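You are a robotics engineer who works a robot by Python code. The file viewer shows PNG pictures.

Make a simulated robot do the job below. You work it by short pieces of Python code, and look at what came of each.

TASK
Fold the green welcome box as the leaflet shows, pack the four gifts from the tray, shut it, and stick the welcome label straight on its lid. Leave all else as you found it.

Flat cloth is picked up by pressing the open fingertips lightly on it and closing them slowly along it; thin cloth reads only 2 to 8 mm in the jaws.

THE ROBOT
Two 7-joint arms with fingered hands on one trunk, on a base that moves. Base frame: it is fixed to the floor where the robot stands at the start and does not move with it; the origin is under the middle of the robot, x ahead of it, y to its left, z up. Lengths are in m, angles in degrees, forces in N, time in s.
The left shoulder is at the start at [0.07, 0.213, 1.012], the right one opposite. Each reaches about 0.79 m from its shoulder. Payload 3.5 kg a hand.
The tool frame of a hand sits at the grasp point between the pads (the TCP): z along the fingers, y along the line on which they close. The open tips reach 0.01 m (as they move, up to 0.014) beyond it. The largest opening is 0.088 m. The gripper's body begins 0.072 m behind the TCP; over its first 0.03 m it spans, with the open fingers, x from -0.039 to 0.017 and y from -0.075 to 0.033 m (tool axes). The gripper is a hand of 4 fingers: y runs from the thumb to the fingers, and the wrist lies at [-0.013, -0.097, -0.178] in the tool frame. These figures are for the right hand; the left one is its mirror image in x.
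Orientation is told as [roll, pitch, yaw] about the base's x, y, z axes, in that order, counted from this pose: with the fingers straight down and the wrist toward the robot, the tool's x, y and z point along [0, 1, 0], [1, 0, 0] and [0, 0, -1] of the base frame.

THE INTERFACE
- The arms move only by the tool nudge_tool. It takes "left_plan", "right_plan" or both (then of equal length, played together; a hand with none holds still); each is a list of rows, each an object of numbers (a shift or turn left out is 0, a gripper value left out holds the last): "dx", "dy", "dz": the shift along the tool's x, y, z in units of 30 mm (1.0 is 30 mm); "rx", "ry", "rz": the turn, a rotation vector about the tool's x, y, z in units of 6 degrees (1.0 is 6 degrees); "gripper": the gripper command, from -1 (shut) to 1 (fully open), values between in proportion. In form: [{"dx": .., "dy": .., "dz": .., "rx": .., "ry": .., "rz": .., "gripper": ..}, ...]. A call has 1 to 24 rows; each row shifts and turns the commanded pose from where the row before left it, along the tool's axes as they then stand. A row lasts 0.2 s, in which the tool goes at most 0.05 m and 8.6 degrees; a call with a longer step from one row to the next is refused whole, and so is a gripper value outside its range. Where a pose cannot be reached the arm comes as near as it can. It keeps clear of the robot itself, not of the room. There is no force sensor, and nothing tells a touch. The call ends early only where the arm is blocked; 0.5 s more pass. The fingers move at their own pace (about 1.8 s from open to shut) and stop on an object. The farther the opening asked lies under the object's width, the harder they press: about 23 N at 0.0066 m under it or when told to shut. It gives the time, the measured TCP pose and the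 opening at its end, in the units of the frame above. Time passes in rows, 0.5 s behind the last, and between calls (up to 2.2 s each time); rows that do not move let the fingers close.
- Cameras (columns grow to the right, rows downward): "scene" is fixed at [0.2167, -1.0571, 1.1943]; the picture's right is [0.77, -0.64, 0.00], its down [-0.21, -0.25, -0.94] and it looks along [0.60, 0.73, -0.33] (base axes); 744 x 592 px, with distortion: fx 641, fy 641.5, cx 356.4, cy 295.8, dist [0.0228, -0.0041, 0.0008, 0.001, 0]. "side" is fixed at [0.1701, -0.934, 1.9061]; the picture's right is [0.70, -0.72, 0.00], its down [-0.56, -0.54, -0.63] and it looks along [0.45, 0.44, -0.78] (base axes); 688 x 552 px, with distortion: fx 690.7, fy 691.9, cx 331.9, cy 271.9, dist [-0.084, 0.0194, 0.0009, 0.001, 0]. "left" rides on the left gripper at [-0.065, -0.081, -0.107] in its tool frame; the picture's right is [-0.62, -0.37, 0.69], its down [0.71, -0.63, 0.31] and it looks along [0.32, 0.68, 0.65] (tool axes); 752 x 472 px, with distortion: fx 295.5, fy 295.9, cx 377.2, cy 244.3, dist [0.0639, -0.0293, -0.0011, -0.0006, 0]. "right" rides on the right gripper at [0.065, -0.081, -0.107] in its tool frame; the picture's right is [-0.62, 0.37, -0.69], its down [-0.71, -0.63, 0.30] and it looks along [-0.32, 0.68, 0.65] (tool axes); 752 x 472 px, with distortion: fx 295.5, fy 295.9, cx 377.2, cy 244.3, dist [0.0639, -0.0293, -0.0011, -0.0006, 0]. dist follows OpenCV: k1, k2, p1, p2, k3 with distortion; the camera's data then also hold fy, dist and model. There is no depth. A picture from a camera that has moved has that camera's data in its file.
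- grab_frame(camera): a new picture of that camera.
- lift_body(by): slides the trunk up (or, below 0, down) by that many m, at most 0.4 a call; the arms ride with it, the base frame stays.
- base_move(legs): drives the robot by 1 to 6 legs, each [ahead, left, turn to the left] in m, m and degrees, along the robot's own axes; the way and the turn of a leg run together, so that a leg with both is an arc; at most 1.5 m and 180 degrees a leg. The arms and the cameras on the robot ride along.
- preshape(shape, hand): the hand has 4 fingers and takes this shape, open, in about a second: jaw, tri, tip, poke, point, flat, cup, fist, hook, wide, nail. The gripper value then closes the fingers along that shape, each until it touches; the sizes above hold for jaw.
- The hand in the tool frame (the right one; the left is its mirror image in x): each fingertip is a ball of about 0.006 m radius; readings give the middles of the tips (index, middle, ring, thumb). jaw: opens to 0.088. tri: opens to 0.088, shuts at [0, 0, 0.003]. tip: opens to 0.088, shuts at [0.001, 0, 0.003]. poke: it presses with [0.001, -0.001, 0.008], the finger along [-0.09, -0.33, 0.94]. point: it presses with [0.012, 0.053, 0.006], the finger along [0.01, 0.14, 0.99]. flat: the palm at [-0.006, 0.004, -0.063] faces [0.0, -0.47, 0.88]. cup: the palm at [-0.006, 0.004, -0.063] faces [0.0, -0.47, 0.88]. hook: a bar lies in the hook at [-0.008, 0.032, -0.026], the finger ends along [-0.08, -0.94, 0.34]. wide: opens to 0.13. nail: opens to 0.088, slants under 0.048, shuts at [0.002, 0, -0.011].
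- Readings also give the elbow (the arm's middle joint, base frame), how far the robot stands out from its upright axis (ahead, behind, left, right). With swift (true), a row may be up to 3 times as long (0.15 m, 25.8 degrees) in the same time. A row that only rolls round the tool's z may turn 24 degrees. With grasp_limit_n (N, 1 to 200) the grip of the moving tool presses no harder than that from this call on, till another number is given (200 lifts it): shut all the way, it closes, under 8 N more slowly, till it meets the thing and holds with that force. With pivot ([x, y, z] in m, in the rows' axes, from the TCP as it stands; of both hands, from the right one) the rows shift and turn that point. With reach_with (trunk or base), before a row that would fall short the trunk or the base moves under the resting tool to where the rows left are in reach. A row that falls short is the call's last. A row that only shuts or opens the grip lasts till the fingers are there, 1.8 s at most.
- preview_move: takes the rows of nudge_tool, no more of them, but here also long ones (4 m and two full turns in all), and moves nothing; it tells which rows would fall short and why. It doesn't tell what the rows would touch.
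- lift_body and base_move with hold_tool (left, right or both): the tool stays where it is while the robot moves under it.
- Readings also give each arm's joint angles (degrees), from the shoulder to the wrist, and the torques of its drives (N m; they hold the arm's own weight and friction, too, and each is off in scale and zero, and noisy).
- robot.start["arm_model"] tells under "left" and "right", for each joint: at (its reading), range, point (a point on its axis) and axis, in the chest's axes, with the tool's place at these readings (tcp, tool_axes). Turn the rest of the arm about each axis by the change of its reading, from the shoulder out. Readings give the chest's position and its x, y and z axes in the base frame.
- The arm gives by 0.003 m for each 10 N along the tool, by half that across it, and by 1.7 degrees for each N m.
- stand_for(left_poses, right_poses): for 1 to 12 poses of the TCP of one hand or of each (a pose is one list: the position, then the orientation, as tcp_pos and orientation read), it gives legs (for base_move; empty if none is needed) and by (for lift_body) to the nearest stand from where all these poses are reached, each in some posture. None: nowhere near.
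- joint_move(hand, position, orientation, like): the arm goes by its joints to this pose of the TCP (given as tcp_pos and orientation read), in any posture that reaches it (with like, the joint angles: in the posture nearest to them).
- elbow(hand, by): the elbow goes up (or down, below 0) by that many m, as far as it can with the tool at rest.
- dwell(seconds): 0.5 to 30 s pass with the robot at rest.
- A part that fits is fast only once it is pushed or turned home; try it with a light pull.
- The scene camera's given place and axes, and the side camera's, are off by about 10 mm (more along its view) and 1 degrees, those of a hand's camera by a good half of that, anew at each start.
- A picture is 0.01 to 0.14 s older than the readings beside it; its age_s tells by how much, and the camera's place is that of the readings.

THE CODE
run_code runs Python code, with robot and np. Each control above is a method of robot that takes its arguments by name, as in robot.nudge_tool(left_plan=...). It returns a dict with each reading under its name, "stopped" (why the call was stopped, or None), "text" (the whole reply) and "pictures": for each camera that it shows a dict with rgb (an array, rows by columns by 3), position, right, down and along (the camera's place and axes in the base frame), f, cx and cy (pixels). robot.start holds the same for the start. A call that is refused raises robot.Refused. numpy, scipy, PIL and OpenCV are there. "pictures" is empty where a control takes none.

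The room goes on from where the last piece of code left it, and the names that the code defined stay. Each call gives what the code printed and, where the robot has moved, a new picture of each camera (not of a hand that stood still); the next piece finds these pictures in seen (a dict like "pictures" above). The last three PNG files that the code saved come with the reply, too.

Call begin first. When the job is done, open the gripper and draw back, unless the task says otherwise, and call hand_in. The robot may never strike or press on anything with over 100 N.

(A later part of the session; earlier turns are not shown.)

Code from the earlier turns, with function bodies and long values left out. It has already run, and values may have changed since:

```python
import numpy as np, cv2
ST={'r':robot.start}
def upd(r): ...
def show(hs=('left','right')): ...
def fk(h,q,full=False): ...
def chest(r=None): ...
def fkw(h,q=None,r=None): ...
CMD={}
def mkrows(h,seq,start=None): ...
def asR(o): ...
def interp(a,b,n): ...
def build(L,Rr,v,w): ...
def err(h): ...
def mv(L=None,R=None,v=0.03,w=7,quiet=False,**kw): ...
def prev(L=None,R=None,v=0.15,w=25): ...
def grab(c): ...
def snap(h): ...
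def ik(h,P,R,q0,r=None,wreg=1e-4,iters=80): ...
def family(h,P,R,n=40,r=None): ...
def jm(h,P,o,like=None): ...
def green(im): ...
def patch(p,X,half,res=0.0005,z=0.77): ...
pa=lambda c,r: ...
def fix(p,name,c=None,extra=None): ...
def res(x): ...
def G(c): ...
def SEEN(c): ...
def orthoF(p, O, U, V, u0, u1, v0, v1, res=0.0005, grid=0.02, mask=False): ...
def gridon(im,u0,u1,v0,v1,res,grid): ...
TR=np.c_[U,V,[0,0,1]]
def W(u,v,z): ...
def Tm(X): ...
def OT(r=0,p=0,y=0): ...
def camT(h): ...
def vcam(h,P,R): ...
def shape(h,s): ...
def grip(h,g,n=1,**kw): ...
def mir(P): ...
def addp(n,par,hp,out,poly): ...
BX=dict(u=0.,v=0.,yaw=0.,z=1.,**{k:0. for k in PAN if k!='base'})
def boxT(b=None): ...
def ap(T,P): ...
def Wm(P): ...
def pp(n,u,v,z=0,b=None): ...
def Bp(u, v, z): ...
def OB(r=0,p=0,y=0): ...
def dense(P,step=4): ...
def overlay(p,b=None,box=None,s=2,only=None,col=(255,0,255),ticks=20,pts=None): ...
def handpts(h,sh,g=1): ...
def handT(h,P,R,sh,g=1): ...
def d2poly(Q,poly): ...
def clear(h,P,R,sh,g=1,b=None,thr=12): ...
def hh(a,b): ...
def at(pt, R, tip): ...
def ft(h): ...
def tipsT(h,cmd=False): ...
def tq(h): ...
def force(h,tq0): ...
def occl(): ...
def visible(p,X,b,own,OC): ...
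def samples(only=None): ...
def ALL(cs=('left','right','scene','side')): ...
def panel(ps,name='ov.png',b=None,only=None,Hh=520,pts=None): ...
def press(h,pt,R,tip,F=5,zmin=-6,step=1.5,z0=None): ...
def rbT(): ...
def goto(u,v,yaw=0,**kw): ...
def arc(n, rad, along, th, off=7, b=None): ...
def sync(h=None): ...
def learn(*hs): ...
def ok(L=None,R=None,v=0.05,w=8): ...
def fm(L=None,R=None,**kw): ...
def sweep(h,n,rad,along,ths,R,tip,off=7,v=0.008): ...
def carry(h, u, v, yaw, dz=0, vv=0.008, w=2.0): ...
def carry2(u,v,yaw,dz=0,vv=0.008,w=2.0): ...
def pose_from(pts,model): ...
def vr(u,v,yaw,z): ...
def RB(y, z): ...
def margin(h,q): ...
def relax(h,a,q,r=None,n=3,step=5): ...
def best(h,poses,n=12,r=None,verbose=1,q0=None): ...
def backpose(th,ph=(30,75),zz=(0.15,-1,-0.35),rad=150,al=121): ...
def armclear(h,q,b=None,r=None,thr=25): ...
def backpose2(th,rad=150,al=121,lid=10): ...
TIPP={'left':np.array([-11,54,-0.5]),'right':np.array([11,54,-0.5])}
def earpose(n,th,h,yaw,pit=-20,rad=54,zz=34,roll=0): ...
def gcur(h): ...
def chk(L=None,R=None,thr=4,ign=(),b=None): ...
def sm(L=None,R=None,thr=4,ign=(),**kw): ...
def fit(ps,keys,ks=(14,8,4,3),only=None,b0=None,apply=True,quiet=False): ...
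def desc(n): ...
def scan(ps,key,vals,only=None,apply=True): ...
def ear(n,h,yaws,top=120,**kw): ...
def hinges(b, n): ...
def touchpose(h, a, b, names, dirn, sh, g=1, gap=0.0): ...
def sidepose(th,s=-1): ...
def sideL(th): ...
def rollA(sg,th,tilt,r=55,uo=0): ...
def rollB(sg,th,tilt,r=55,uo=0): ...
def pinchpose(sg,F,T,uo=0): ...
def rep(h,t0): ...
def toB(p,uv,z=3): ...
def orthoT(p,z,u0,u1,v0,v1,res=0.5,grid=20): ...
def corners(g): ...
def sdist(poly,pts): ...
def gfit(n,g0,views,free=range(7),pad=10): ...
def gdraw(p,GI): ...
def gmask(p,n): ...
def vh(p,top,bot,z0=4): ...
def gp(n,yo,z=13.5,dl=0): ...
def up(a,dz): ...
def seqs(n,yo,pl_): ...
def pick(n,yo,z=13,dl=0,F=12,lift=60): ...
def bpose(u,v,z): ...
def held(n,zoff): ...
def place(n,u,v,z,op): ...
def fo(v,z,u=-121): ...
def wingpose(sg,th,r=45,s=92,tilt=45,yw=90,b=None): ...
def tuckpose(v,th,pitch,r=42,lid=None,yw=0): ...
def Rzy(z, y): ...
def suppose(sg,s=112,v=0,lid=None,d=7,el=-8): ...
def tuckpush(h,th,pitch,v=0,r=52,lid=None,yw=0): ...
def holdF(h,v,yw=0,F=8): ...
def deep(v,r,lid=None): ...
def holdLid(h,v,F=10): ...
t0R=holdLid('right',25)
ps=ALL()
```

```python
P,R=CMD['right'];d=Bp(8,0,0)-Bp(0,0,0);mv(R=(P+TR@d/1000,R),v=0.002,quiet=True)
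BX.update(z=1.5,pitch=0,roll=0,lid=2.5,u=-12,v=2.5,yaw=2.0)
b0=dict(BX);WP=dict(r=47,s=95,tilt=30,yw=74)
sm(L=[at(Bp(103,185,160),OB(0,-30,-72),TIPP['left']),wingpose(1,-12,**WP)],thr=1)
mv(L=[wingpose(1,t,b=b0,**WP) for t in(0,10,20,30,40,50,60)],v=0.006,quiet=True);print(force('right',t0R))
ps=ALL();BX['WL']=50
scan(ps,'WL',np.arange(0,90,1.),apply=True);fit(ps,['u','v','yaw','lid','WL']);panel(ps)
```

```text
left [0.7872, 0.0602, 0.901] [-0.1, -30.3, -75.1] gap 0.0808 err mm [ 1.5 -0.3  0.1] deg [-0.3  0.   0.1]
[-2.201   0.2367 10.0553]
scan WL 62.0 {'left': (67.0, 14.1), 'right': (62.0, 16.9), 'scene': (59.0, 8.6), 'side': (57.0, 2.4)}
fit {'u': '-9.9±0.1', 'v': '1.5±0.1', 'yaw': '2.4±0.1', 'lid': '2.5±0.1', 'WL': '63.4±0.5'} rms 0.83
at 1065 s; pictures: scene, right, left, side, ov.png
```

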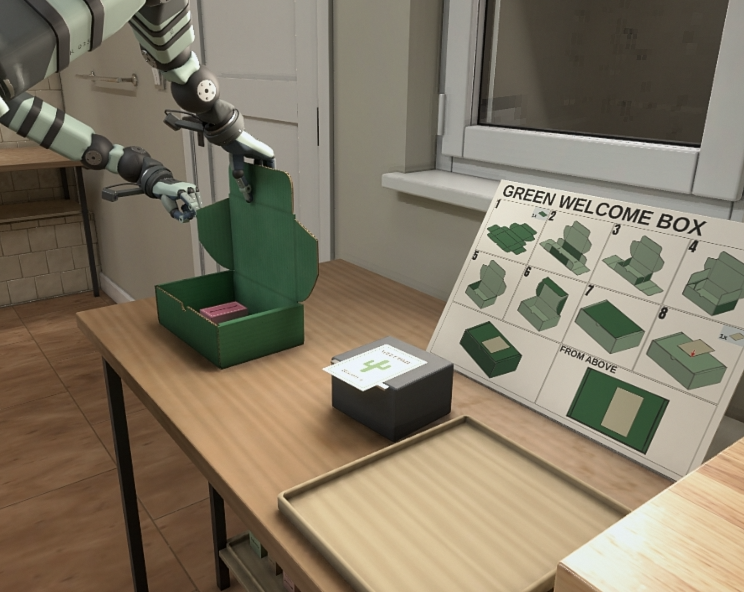

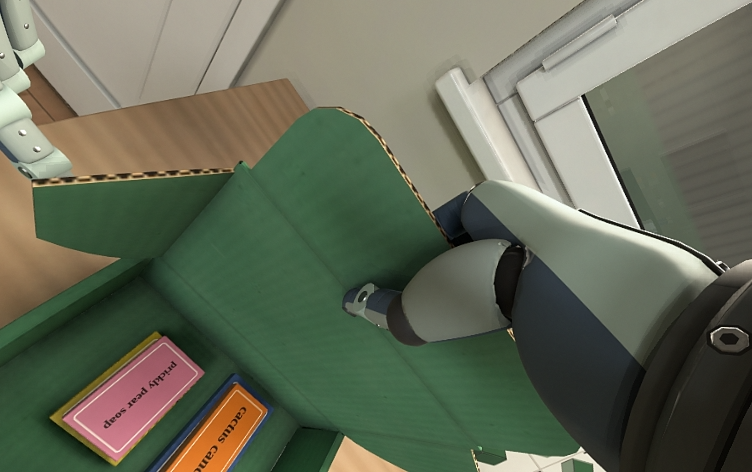

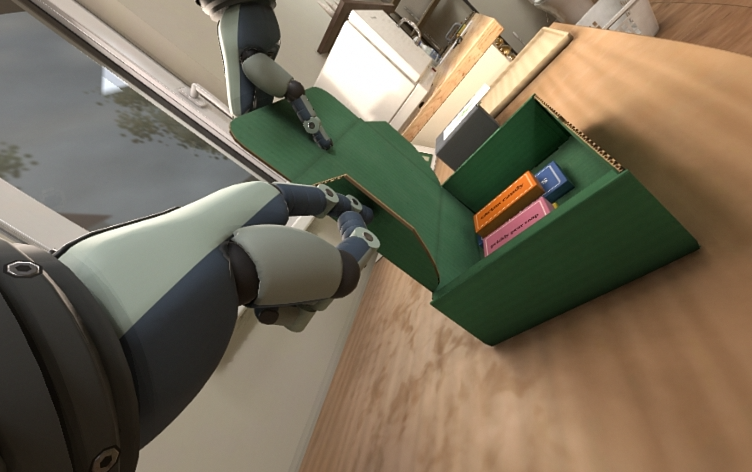

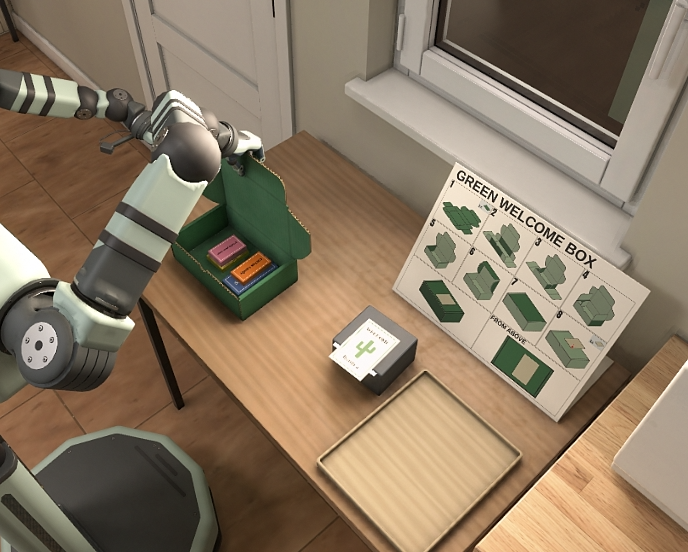

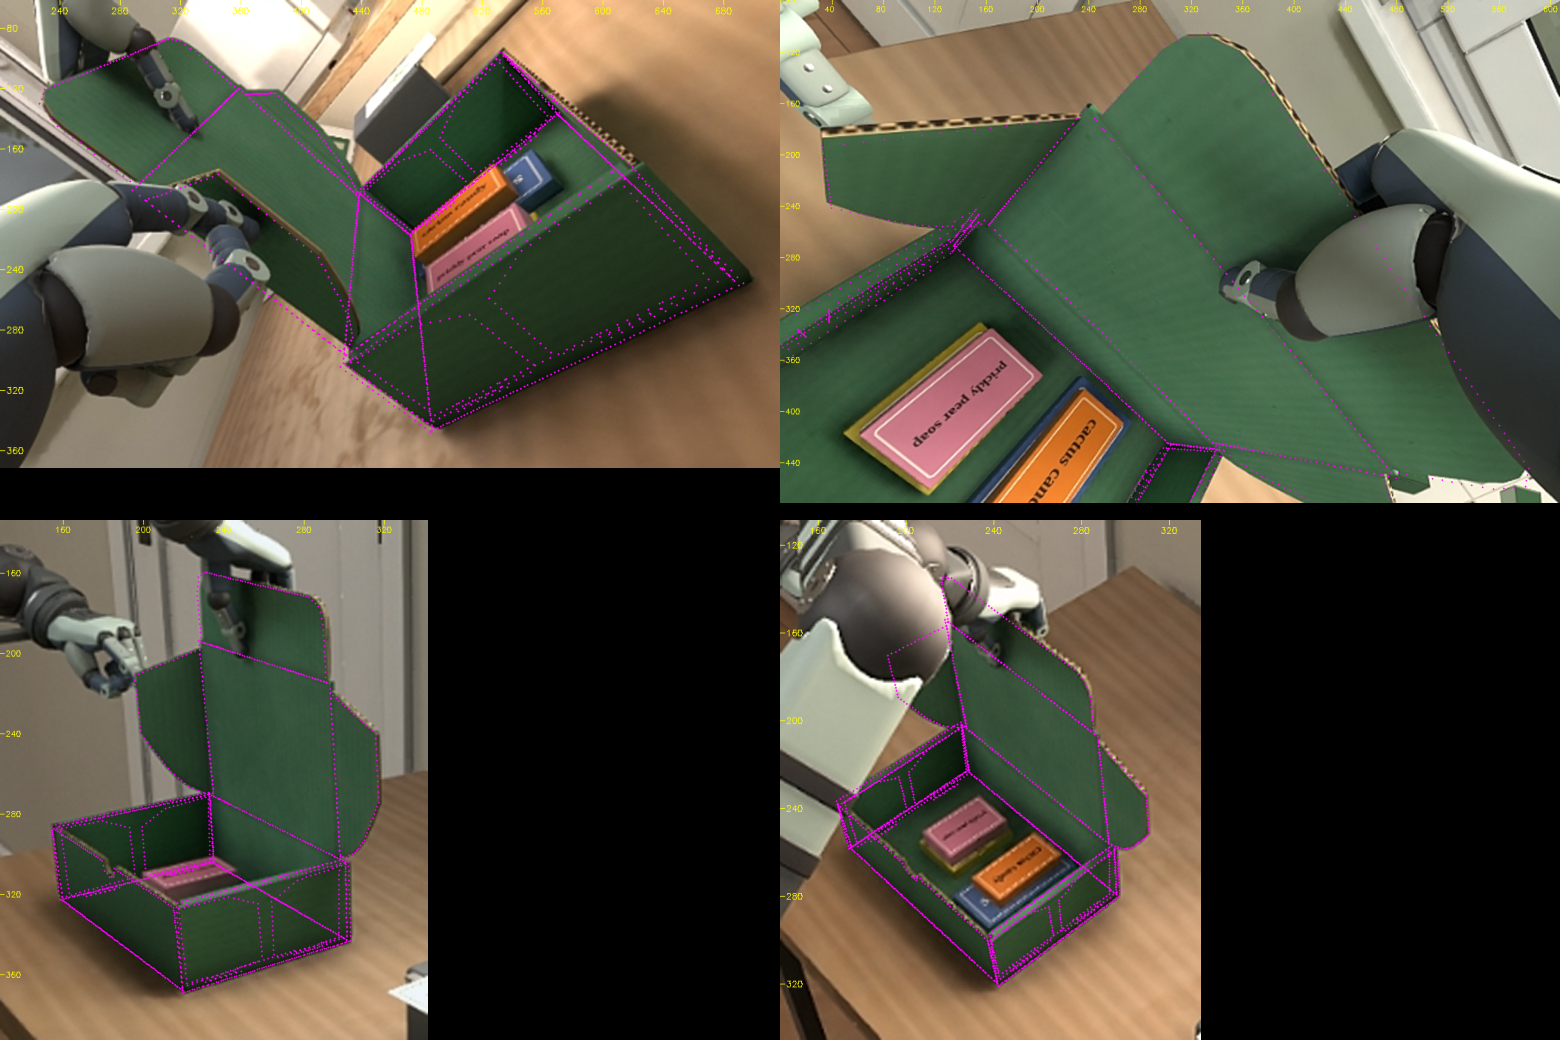

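```python
mv(L=[wingpose(1,t,b=b0,**WP) for t in(70,80,90,100,107)],v=0.006,quiet=True)
ps=ALL();scan(ps,'WL',np.arange(80,130,1.),apply=True)
mv(L=[wingpose(1,t,b=b0,**WP) for t in(95,80,65,50)],v=0.008,quiet=True)
upd(robot.dwell(seconds=3))
ps=ALL();scan(ps,'WL',np.arange(50,110,1.),apply=True);fit(ps,['u','v','yaw','lid','WL']);panel(ps)
```

```text
scan WL 108.0 {'left': (91.0, 1.3), 'right': (108.0, 17.5), 'scene': (107.0, 15.7), 'side': (113.0, 2.1)}
scan WL 69.0 {'left': (78.0, 8.5), 'right': (67.0, 16.6), 'scene': (61.0, 2.4), 'side': (77.0, 1.4)}
fit {'u': '-10.2±0.1', 'v': '1.6±0.1', 'yaw': '2.4±0.1', 'lid': '2.2±0.1', 'WL': '68.4±0.5'} rms 0.83
at 1073 s; pictures: scene, left, side, ov.png
```

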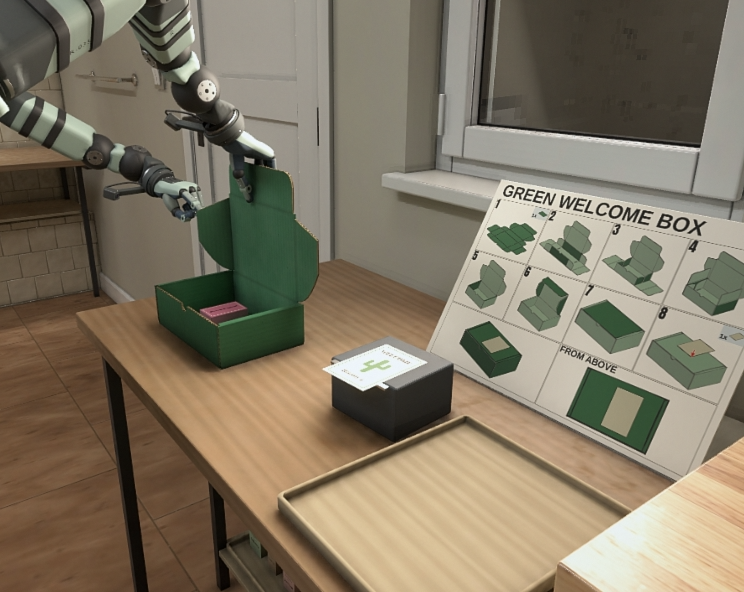

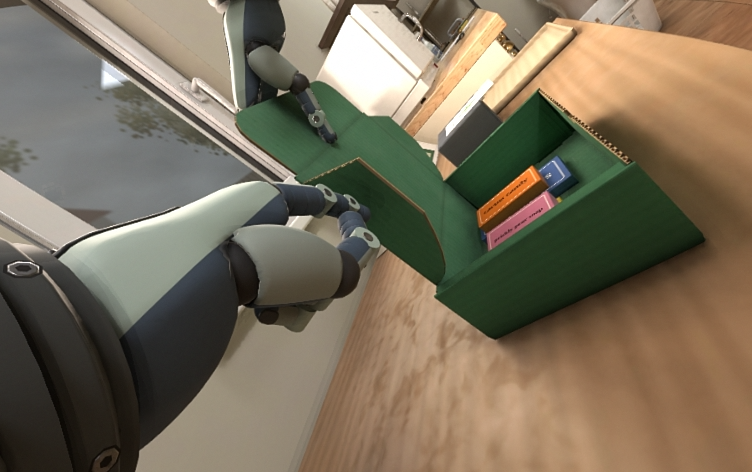

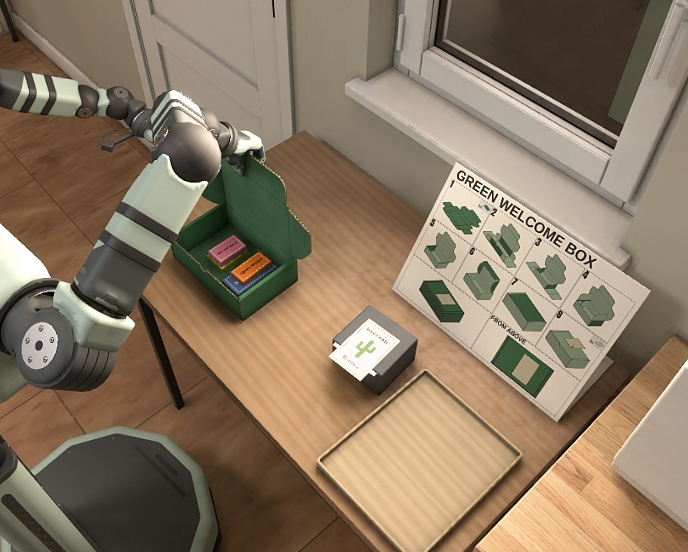

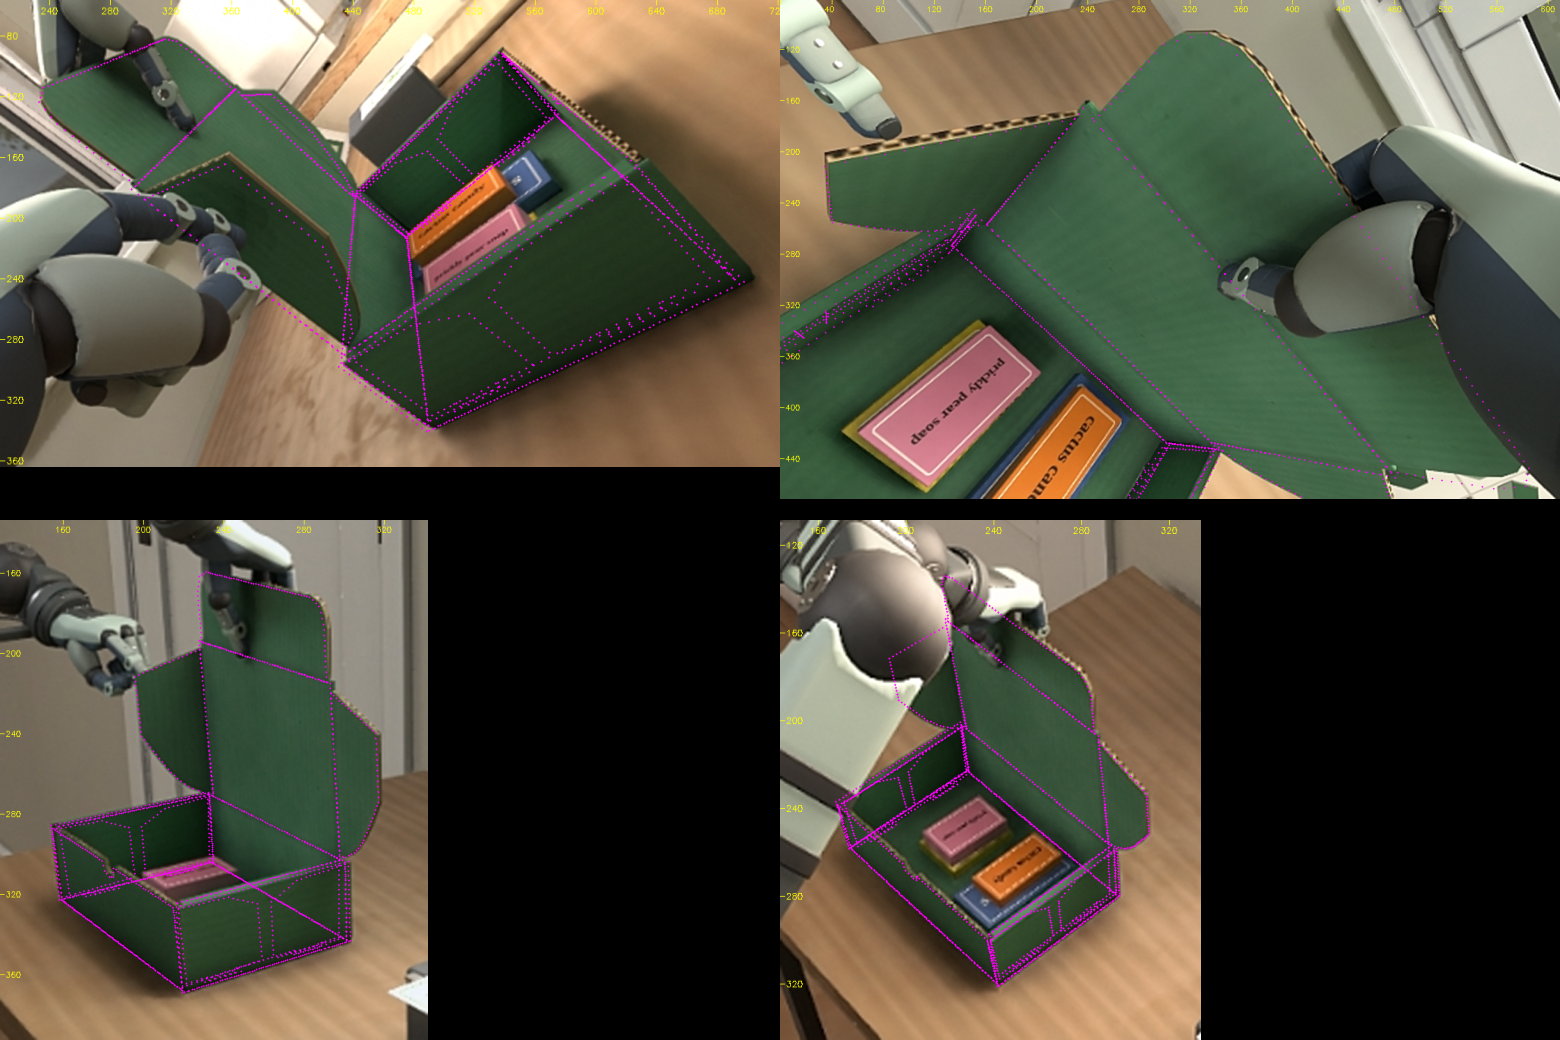

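```python
b=dict(b0);b['WL']=122;print(clear('left',*wingpose(1,122,b=b0,**WP),'point',1,b=b))
mv(L=[wingpose(1,t,b=b0,**WP) for t in(70,85,100,110,116,122)],v=0.006,quiet=True)
ps=ALL();scan(ps,'WL',np.arange(90,140,1.),apply=True)
mv(L=[wingpose(1,t,b=b0,**WP) for t in(110,95,80,65,50)],v=0.008,quiet=True)
upd(robot.dwell(seconds=3))
ps=ALL();scan(ps,'WL',np.arange(50,110,1.),apply=True);fit(ps,['u','v','yaw','lid','WL']);panel(ps)
```

```text
{'WL': (-0.2, 'index')}
scan WL 124.0 {'left': (107.0, 1.0), 'right': (124.0, 11.1), 'scene': (122.0, 15.1), 'side': (123.0, 4.5)}
scan WL 81.0 {'left': (94.0, 7.7), 'right': (80.0, 14.2), 'scene': (80.0, 1.5), 'side': (107.0, 2.3)}
fit {'u': '-9.8±0.1', 'v': '1.7±0.1', 'yaw': '2.3±0.1', 'lid': '2.3±0.1', 'WL': '80.3±0.4'} rms 0.78
at 1081 s; pictures: scene, left, side, ov.png
```

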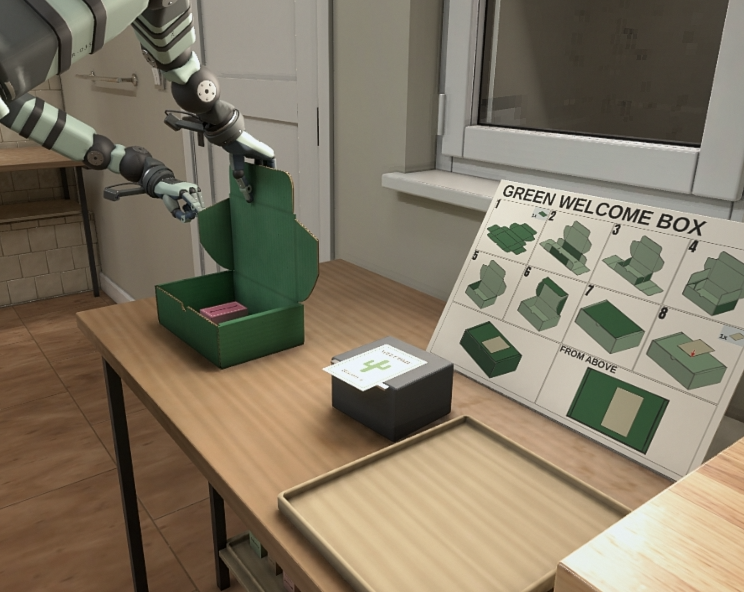

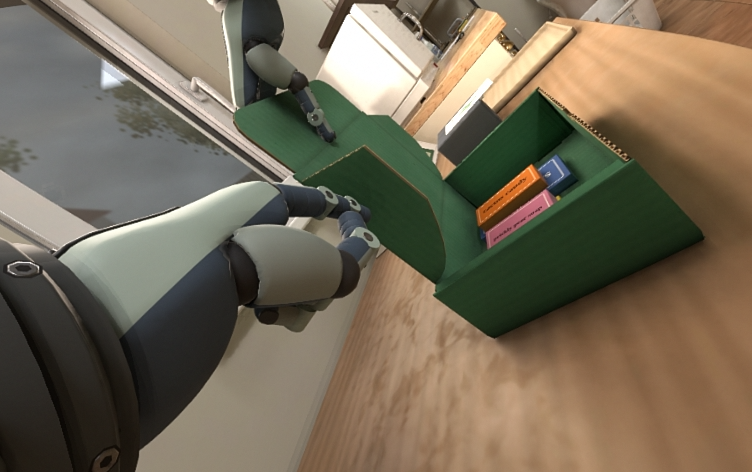

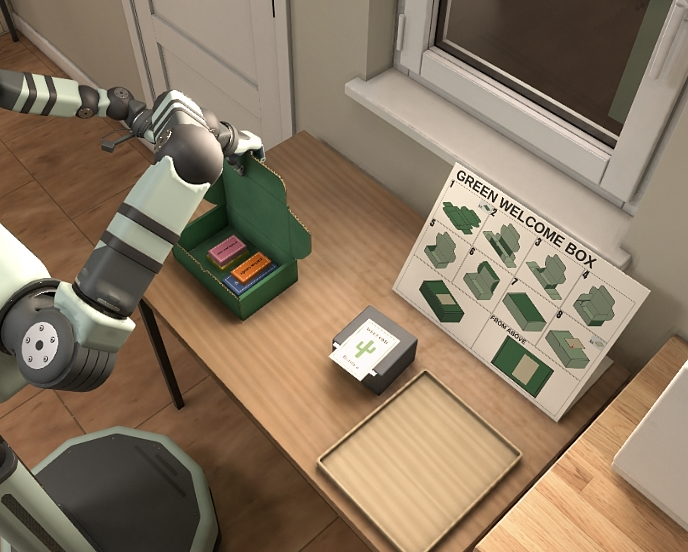

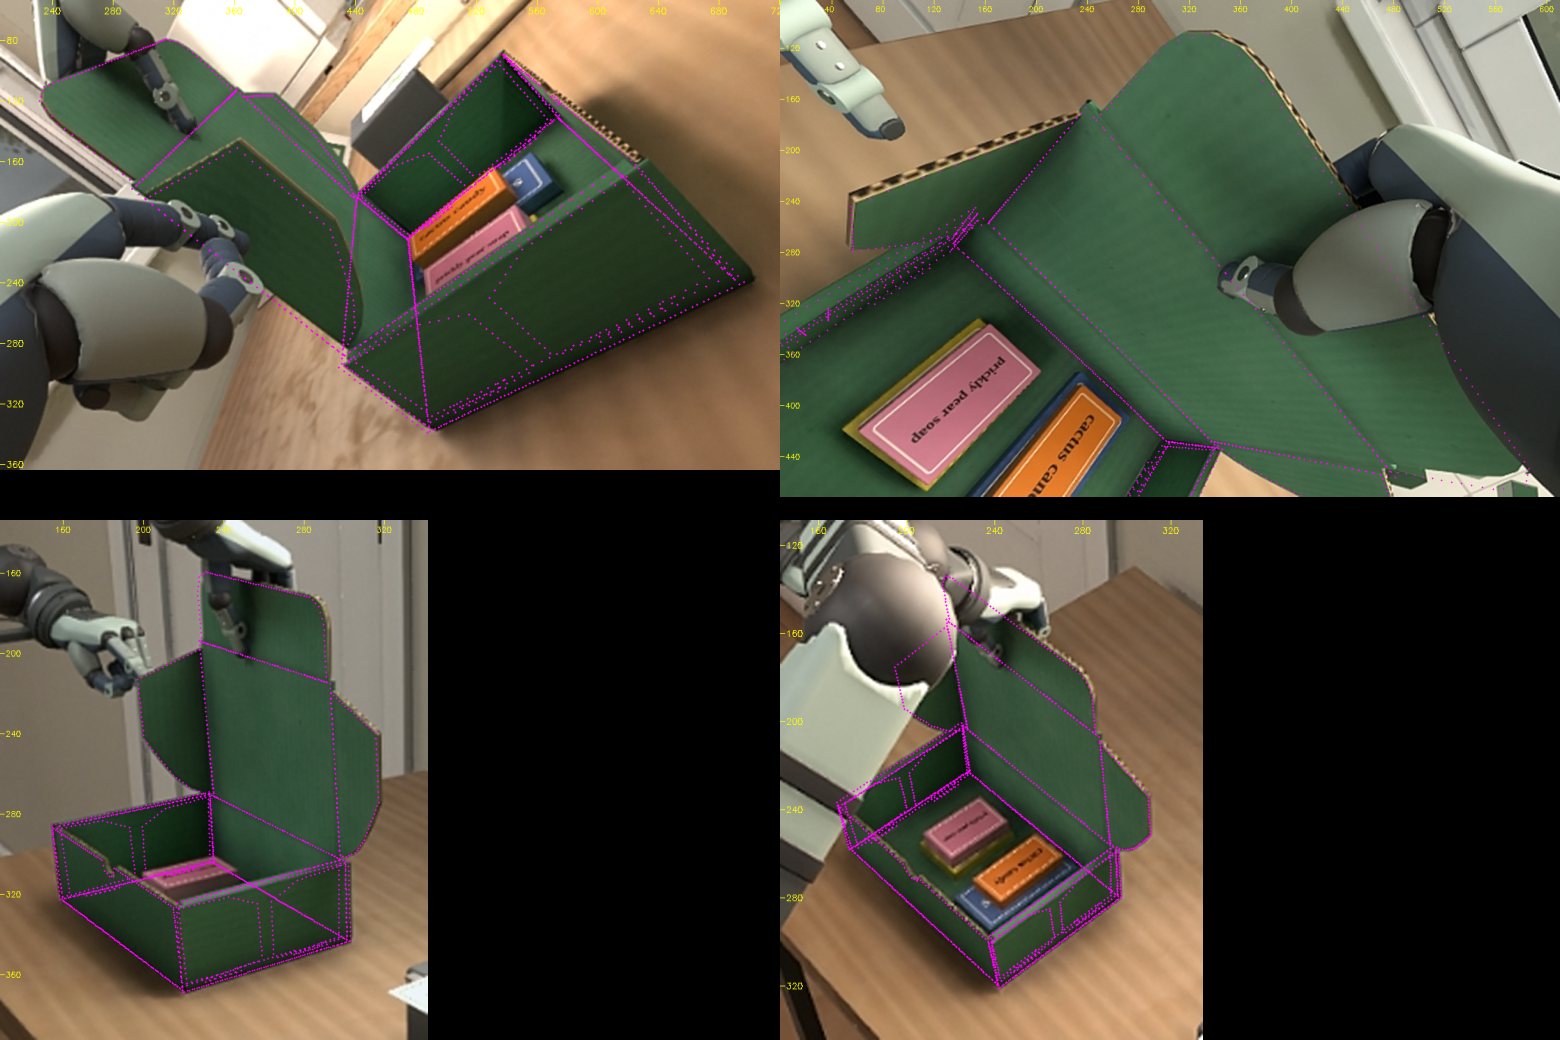

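```python
sm(L=at(Bp(0,220,190),OB(0,-20,-60),TIPP['left']),ign=('WL',),quiet=True)
P,R=CMD['right'];mv(R=(P+[0,0,0.004],R),v=0.002,quiet=True);grip('right',-0.1,n=3)
mv(R=up(CMD['right'],90),v=0.012,quiet=True)
sm(R=[at(Bp(-10,-60,310),OB(0,0,10),[0,0,3]),at(Bp(-20,-200,230),OB(0,-15,50),[0,0,3])],ign=('tuck',),quiet=True)
shape('right','point');shape('left','jaw');grip('left',-0.1)
c=Bp(-512,-20,0);goto(c[0],c[1],BX['yaw'])
ps=ALL();BX['z']=1;fit(ps[2:],['u','v','yaw','lid','WL','tuck']);BX['u']-=2;BX['v']-=1
sm(R=at(Bp(60,-230,170),OB(0,-30,72),TIPP['right']),L=[at(Bp(-30,120,315),OB(0,-5,-20),[0,0,3]),deep(-25,95)])
show()
ps=ALL();fit(ps,['u','v','yaw','lid','WL','WR','tuck']);fit(ps[:2],['u','v','yaw','lid'],apply=False);panel(ps)
```

```text
base [-516.5931  -42.935     2.5834] None
fit {'u': '-8.5±0.2', 'v': '4.3±0.3', 'yaw': '2.7±0.1', 'lid': '5.4±0.2', 'WL': '81.0±1.5', 'tuck': '1.0±0.7'} rms 0.82
left [0.75, -0.1622, 1.0755] [-0.1, -4.5, -0.6] gap 0.039 err mm [-1.2 -2.6  0.5] deg [-0.1  0.4 -0.1]
right [0.7526, -0.4118, 0.9052] [0.1, -29.8, 71.5] gap 0.0002 err mm [ 2.5  0.4 -0.2] deg [-0.2  0.1  0.1]
left [0.75, -0.1622, 1.0755] [-0.1, -4.5, -0.6] gap 0.039 jaw q [138.0, 0.5, 54.7, 90.3, 54.8, -6.2, 0.2] elb [0.4707, 0.0384, 1.3597]
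right [0.7526, -0.4118, 0.9052] [0.1, -29.8, 71.5] gap 0.0002 point q [93.3, 53.6, 52.1, 67.7, -12.5, -55.7, -98.3] elb [0.4467, -0.5905, 1.146]
t 1099.8 stopped None base [0.1887, -0.1513, -0.7] chest [0.1914, -0.1518, 1.1512]
fit {'u': '-9.3±0.1', 'v': '1.6±0.1', 'yaw': '2.5±0.1', 'lid': '5.5±0.1', 'WL': '81.5±0.9', 'WR': '2.2±0.4', 'tuck': '-1.6±0.5'} rms 0.82
fit {'u': '-9.1±0.2', 'v': '0.9±0.1', 'yaw': '2.5±0.1', 'lid': '5.5±0.1'} rms 0.77
at 1100 s; pictures: scene, right, left, side, ov.png
```

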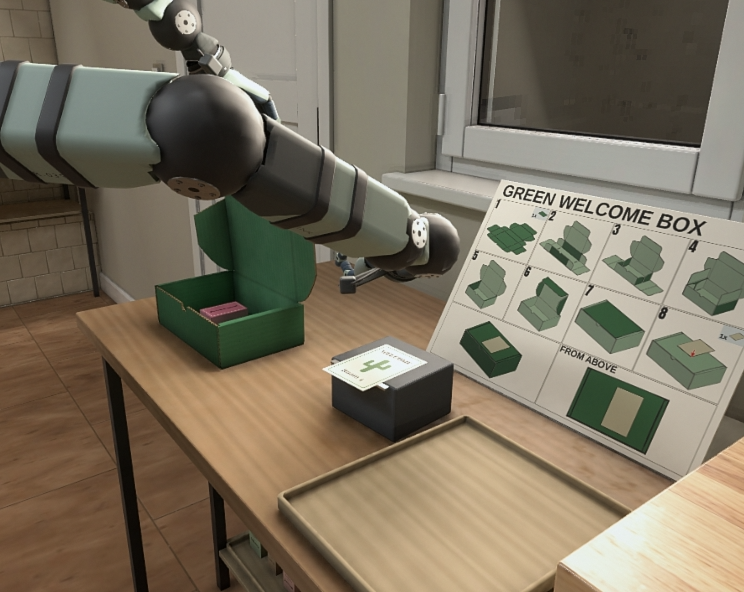

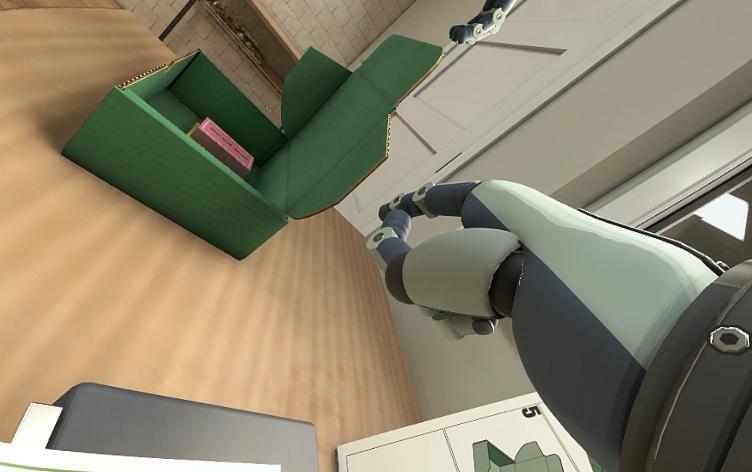

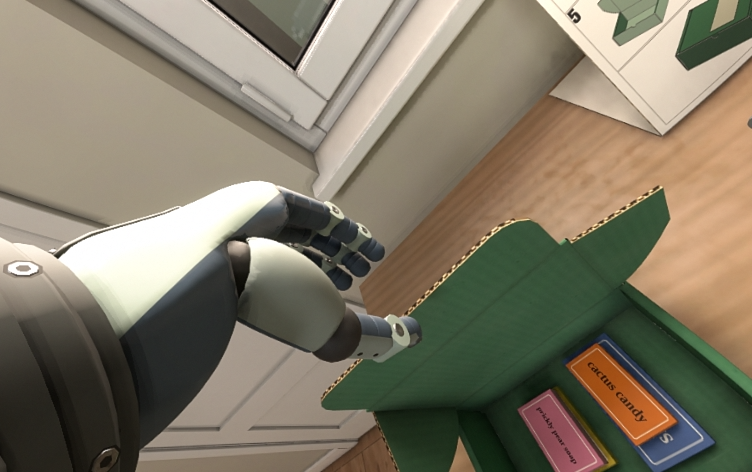

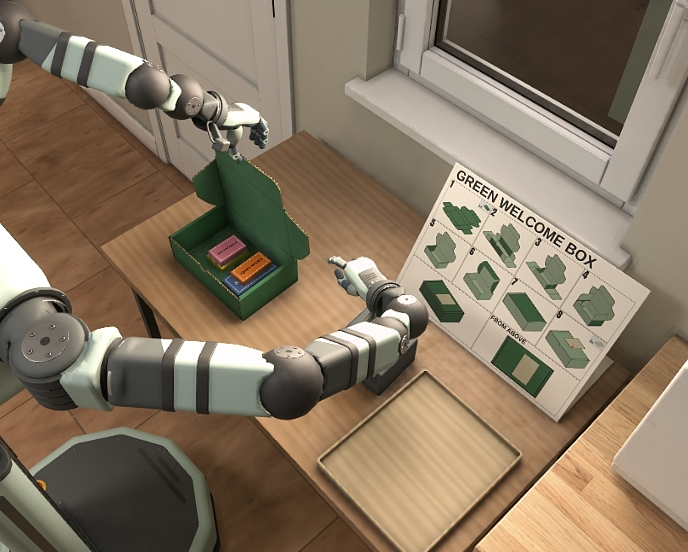

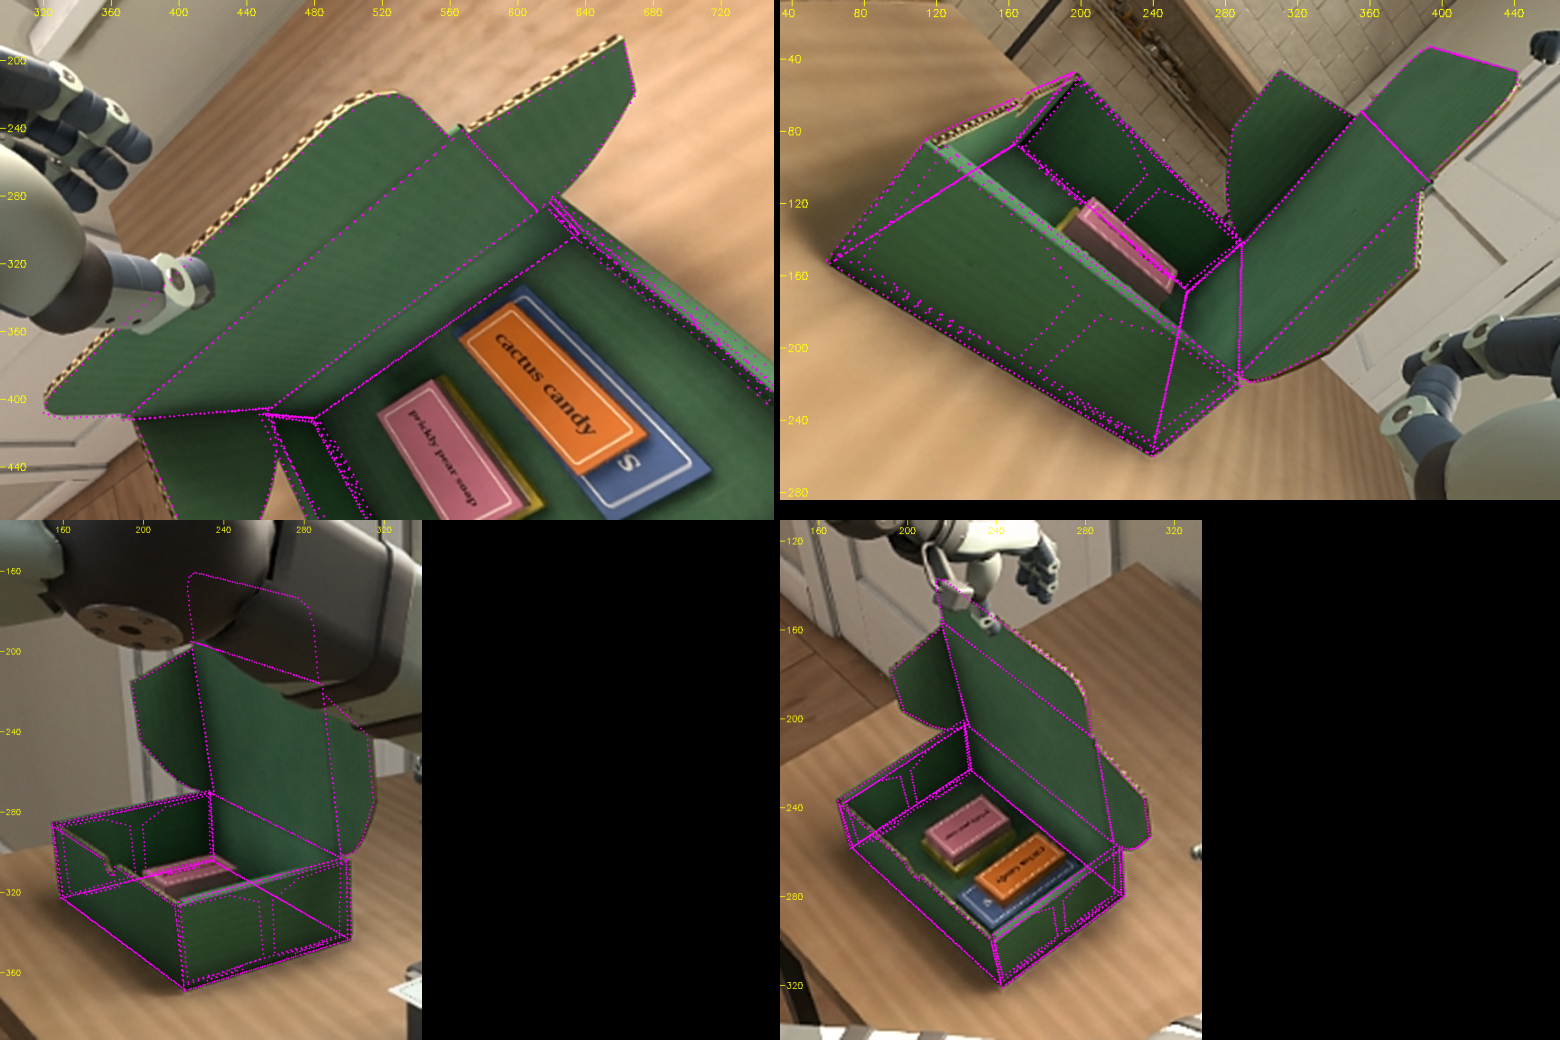

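```python
YO=-4.5
def deep(v,r,lid=None):
    bb=dict(BX);bb['tuck']=0
    if lid is not None: bb['lid']=lid
    R=Rzy(*(lambda a:([np.sin(a),0,-np.cos(a)],[np.cos(a)*np.cos(np.radians(YO)),np.sin(np.radians(YO)),np.sin(a)]))(np.radians(bb['B']+bb['lid']-90)))
    return at(pp('lid',288.5+r,v,0,bb),R,[0,-0.5,3])
BX['tuck']=0
t0L=holdLid('left',-25)
ps=ALL();fit(ps,['u','v','yaw','lid','WR']);fit(ps[:2],['u','v','yaw','lid'],apply=False);panel(ps)
```

```text
0.0001 [-0.9  0.5 -0.7]
[-1.8  0.5  3.2]
3.5 [-2.   1.   5.2]
2 [-1.2  0.6  6.4]
0.5 [-2.6  1.6 10.4]
fit {'u': '-6.3±0.1', 'v': '-1.4±0.1', 'yaw': '4.8±0.1', 'lid': '2.8±0.1', 'WR': '3.1±0.5'} rms 0.83
fit {'u': '-6.6±0.2', 'v': '-2.9±0.1', 'yaw': '4.9±0.1', 'lid': '2.7±0.1'} rms 0.73
at 1107 s; pictures: scene, left, side, ov.png
```

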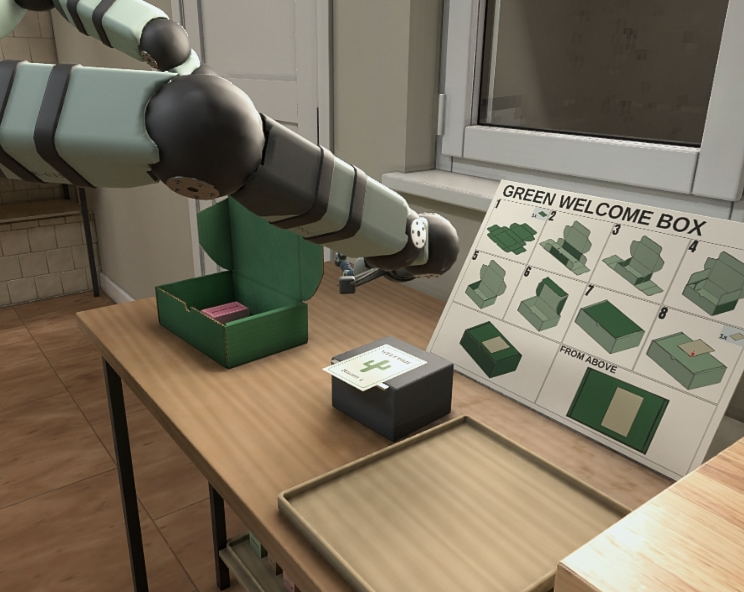

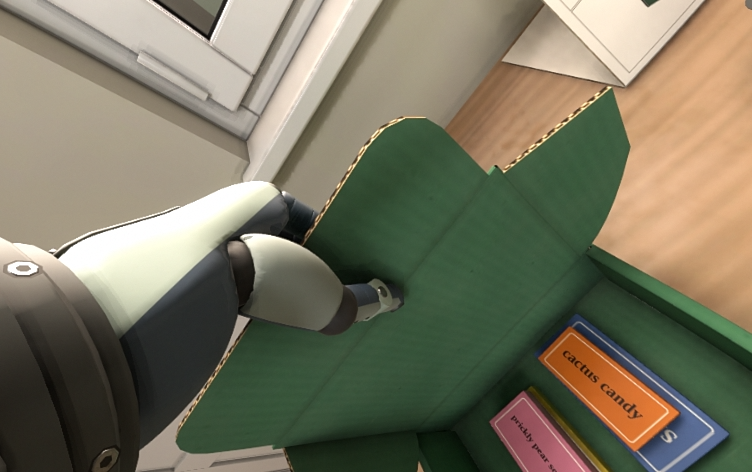

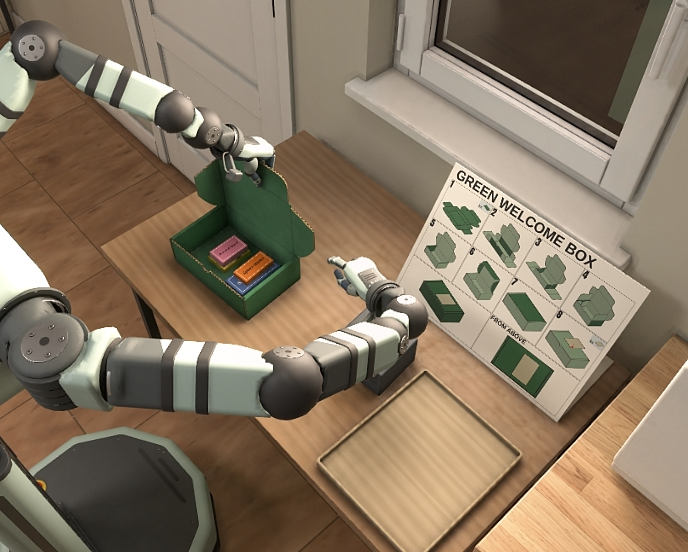

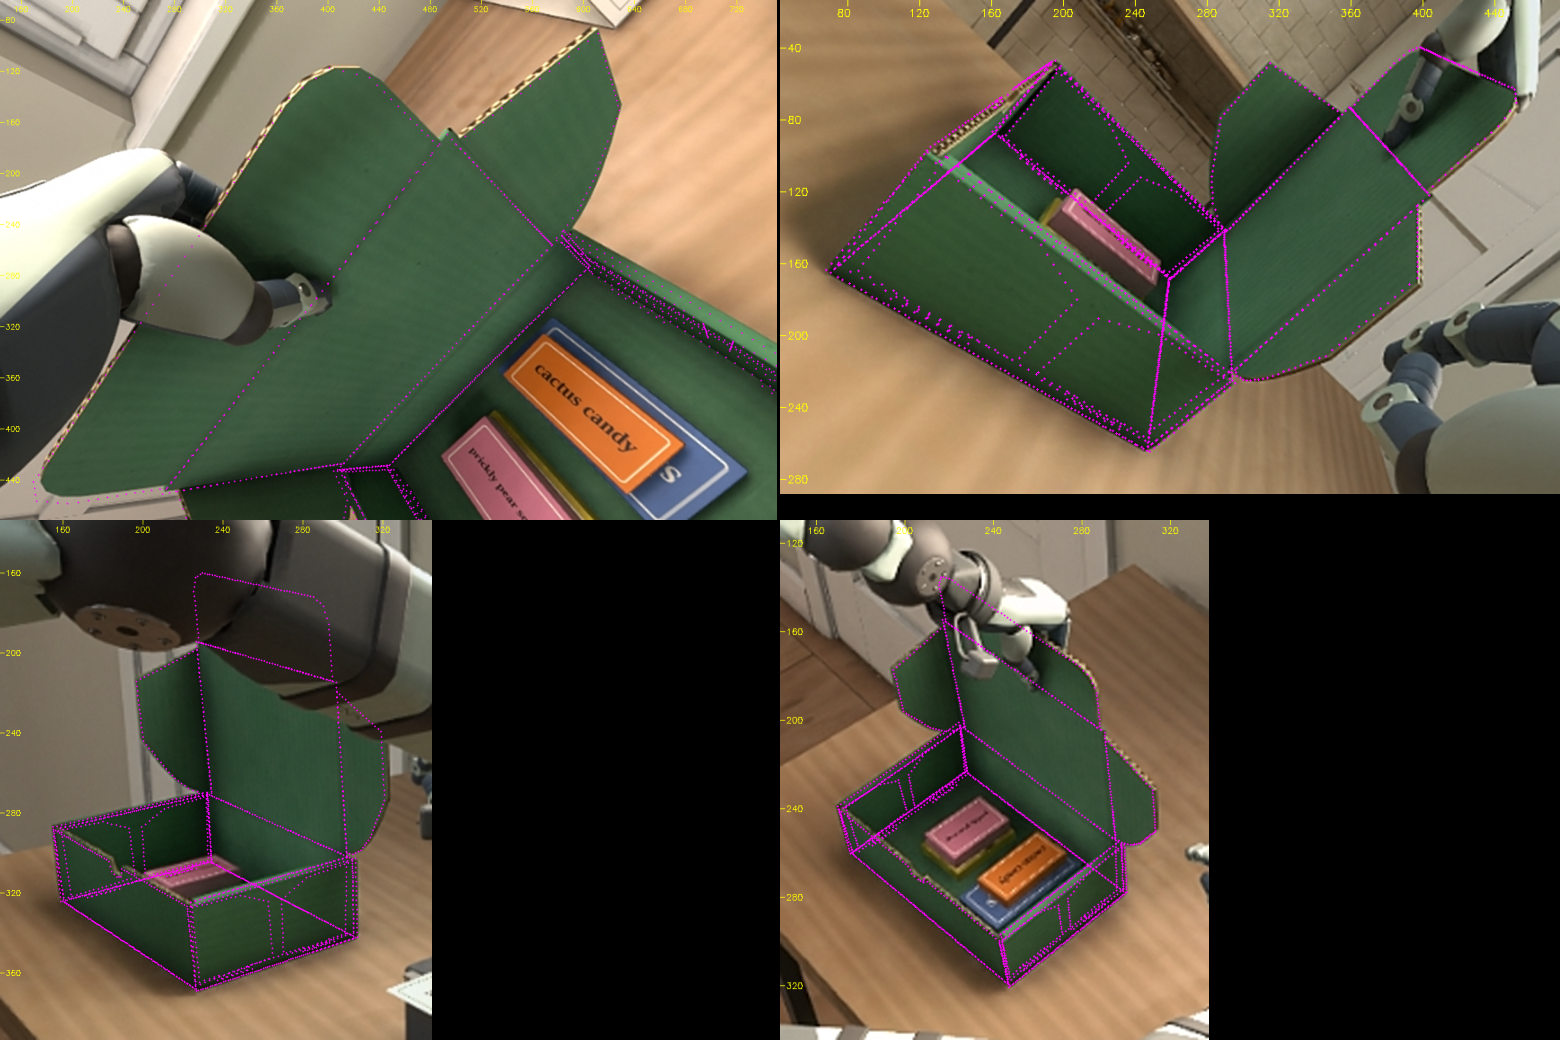

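```python
BX['v']=-2.3;b0=dict(BX);WP=dict(r=47,s=95,tilt=30,yw=72)
sm(R=[at(Bp(100,-188,165),OB(0,-30,70),TIPP['right']),wingpose(-1,-18,**WP)],thr=1)
print(ok(R=[wingpose(-1,t,b=b0,**WP) for t in(0,30,60,90,122)]))
mv(R=[wingpose(-1,t,b=b0,**WP) for t in(-8,0,10,20,30,40,50,60)],v=0.006,quiet=True)
ps=ALL();BX['WR']=60;w=scan(ps,'WR',np.arange(20,90,1.),apply=True);fit(ps,['u','v','yaw','lid','WR'])
assert abs(BX['yaw']-b0['yaw'])<2.5 and abs(BX['WR']-60)<12
mv(R=[wingpose(-1,t,b=b0,**WP) for t in(70,80,90,100,110,116,121)],v=0.006,quiet=True)
ps=ALL();scan(ps,'WR',np.arange(90,140,1.),apply=True)
mv(R=[wingpose(-1,t,b=b0,**WP) for t in(110,95,80,65,50)],v=0.008,quiet=True)
upd(robot.dwell(seconds=3))
ps=ALL();scan(ps,'WR',np.arange(50,110,1.),apply=True);fit(ps,['u','v','yaw','lid','WR','WL']);panel(ps)
```

```text
right [0.7947, -0.3306, 0.9009] [0.0, -30.1, 73.7] gap 0.0002 err mm [0.3 2.  0.3] deg [ 0.1 -0.   0.2]
True
scan WR 60.0 {'left': (59.0, 14.9), 'right': (63.0, 14.3), 'scene': (35.0, 3.8), 'side': (57.0, 6.6)}
fit {'u': '-7.1±0.1', 'v': '-0.1±0.1', 'yaw': '4.8±0.1', 'lid': '2.7±0.1', 'WR': '58.1±0.4'} rms 0.9
scan WR 118.0 {'left': (119.0, 9.3), 'right': (90.0, 1.4), 'scene': (94.0, 0.3), 'side': (118.0, 1.9)}
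scan WR 77.0 {'left': (77.0, 17.6), 'right': (79.0, 9.1), 'scene': (74.0, 5.1), 'side': (75.0, 7.2)}
fit {'u': '-6.6±0.1', 'v': '-1.0±0.1', 'yaw': '4.5±0.1', 'lid': '2.7±0.1', 'WR': '78.9±0.3', 'WL': '78.6±1.2'} rms 0.89
at 1121 s; pictures: scene, right, side, ov.png
```

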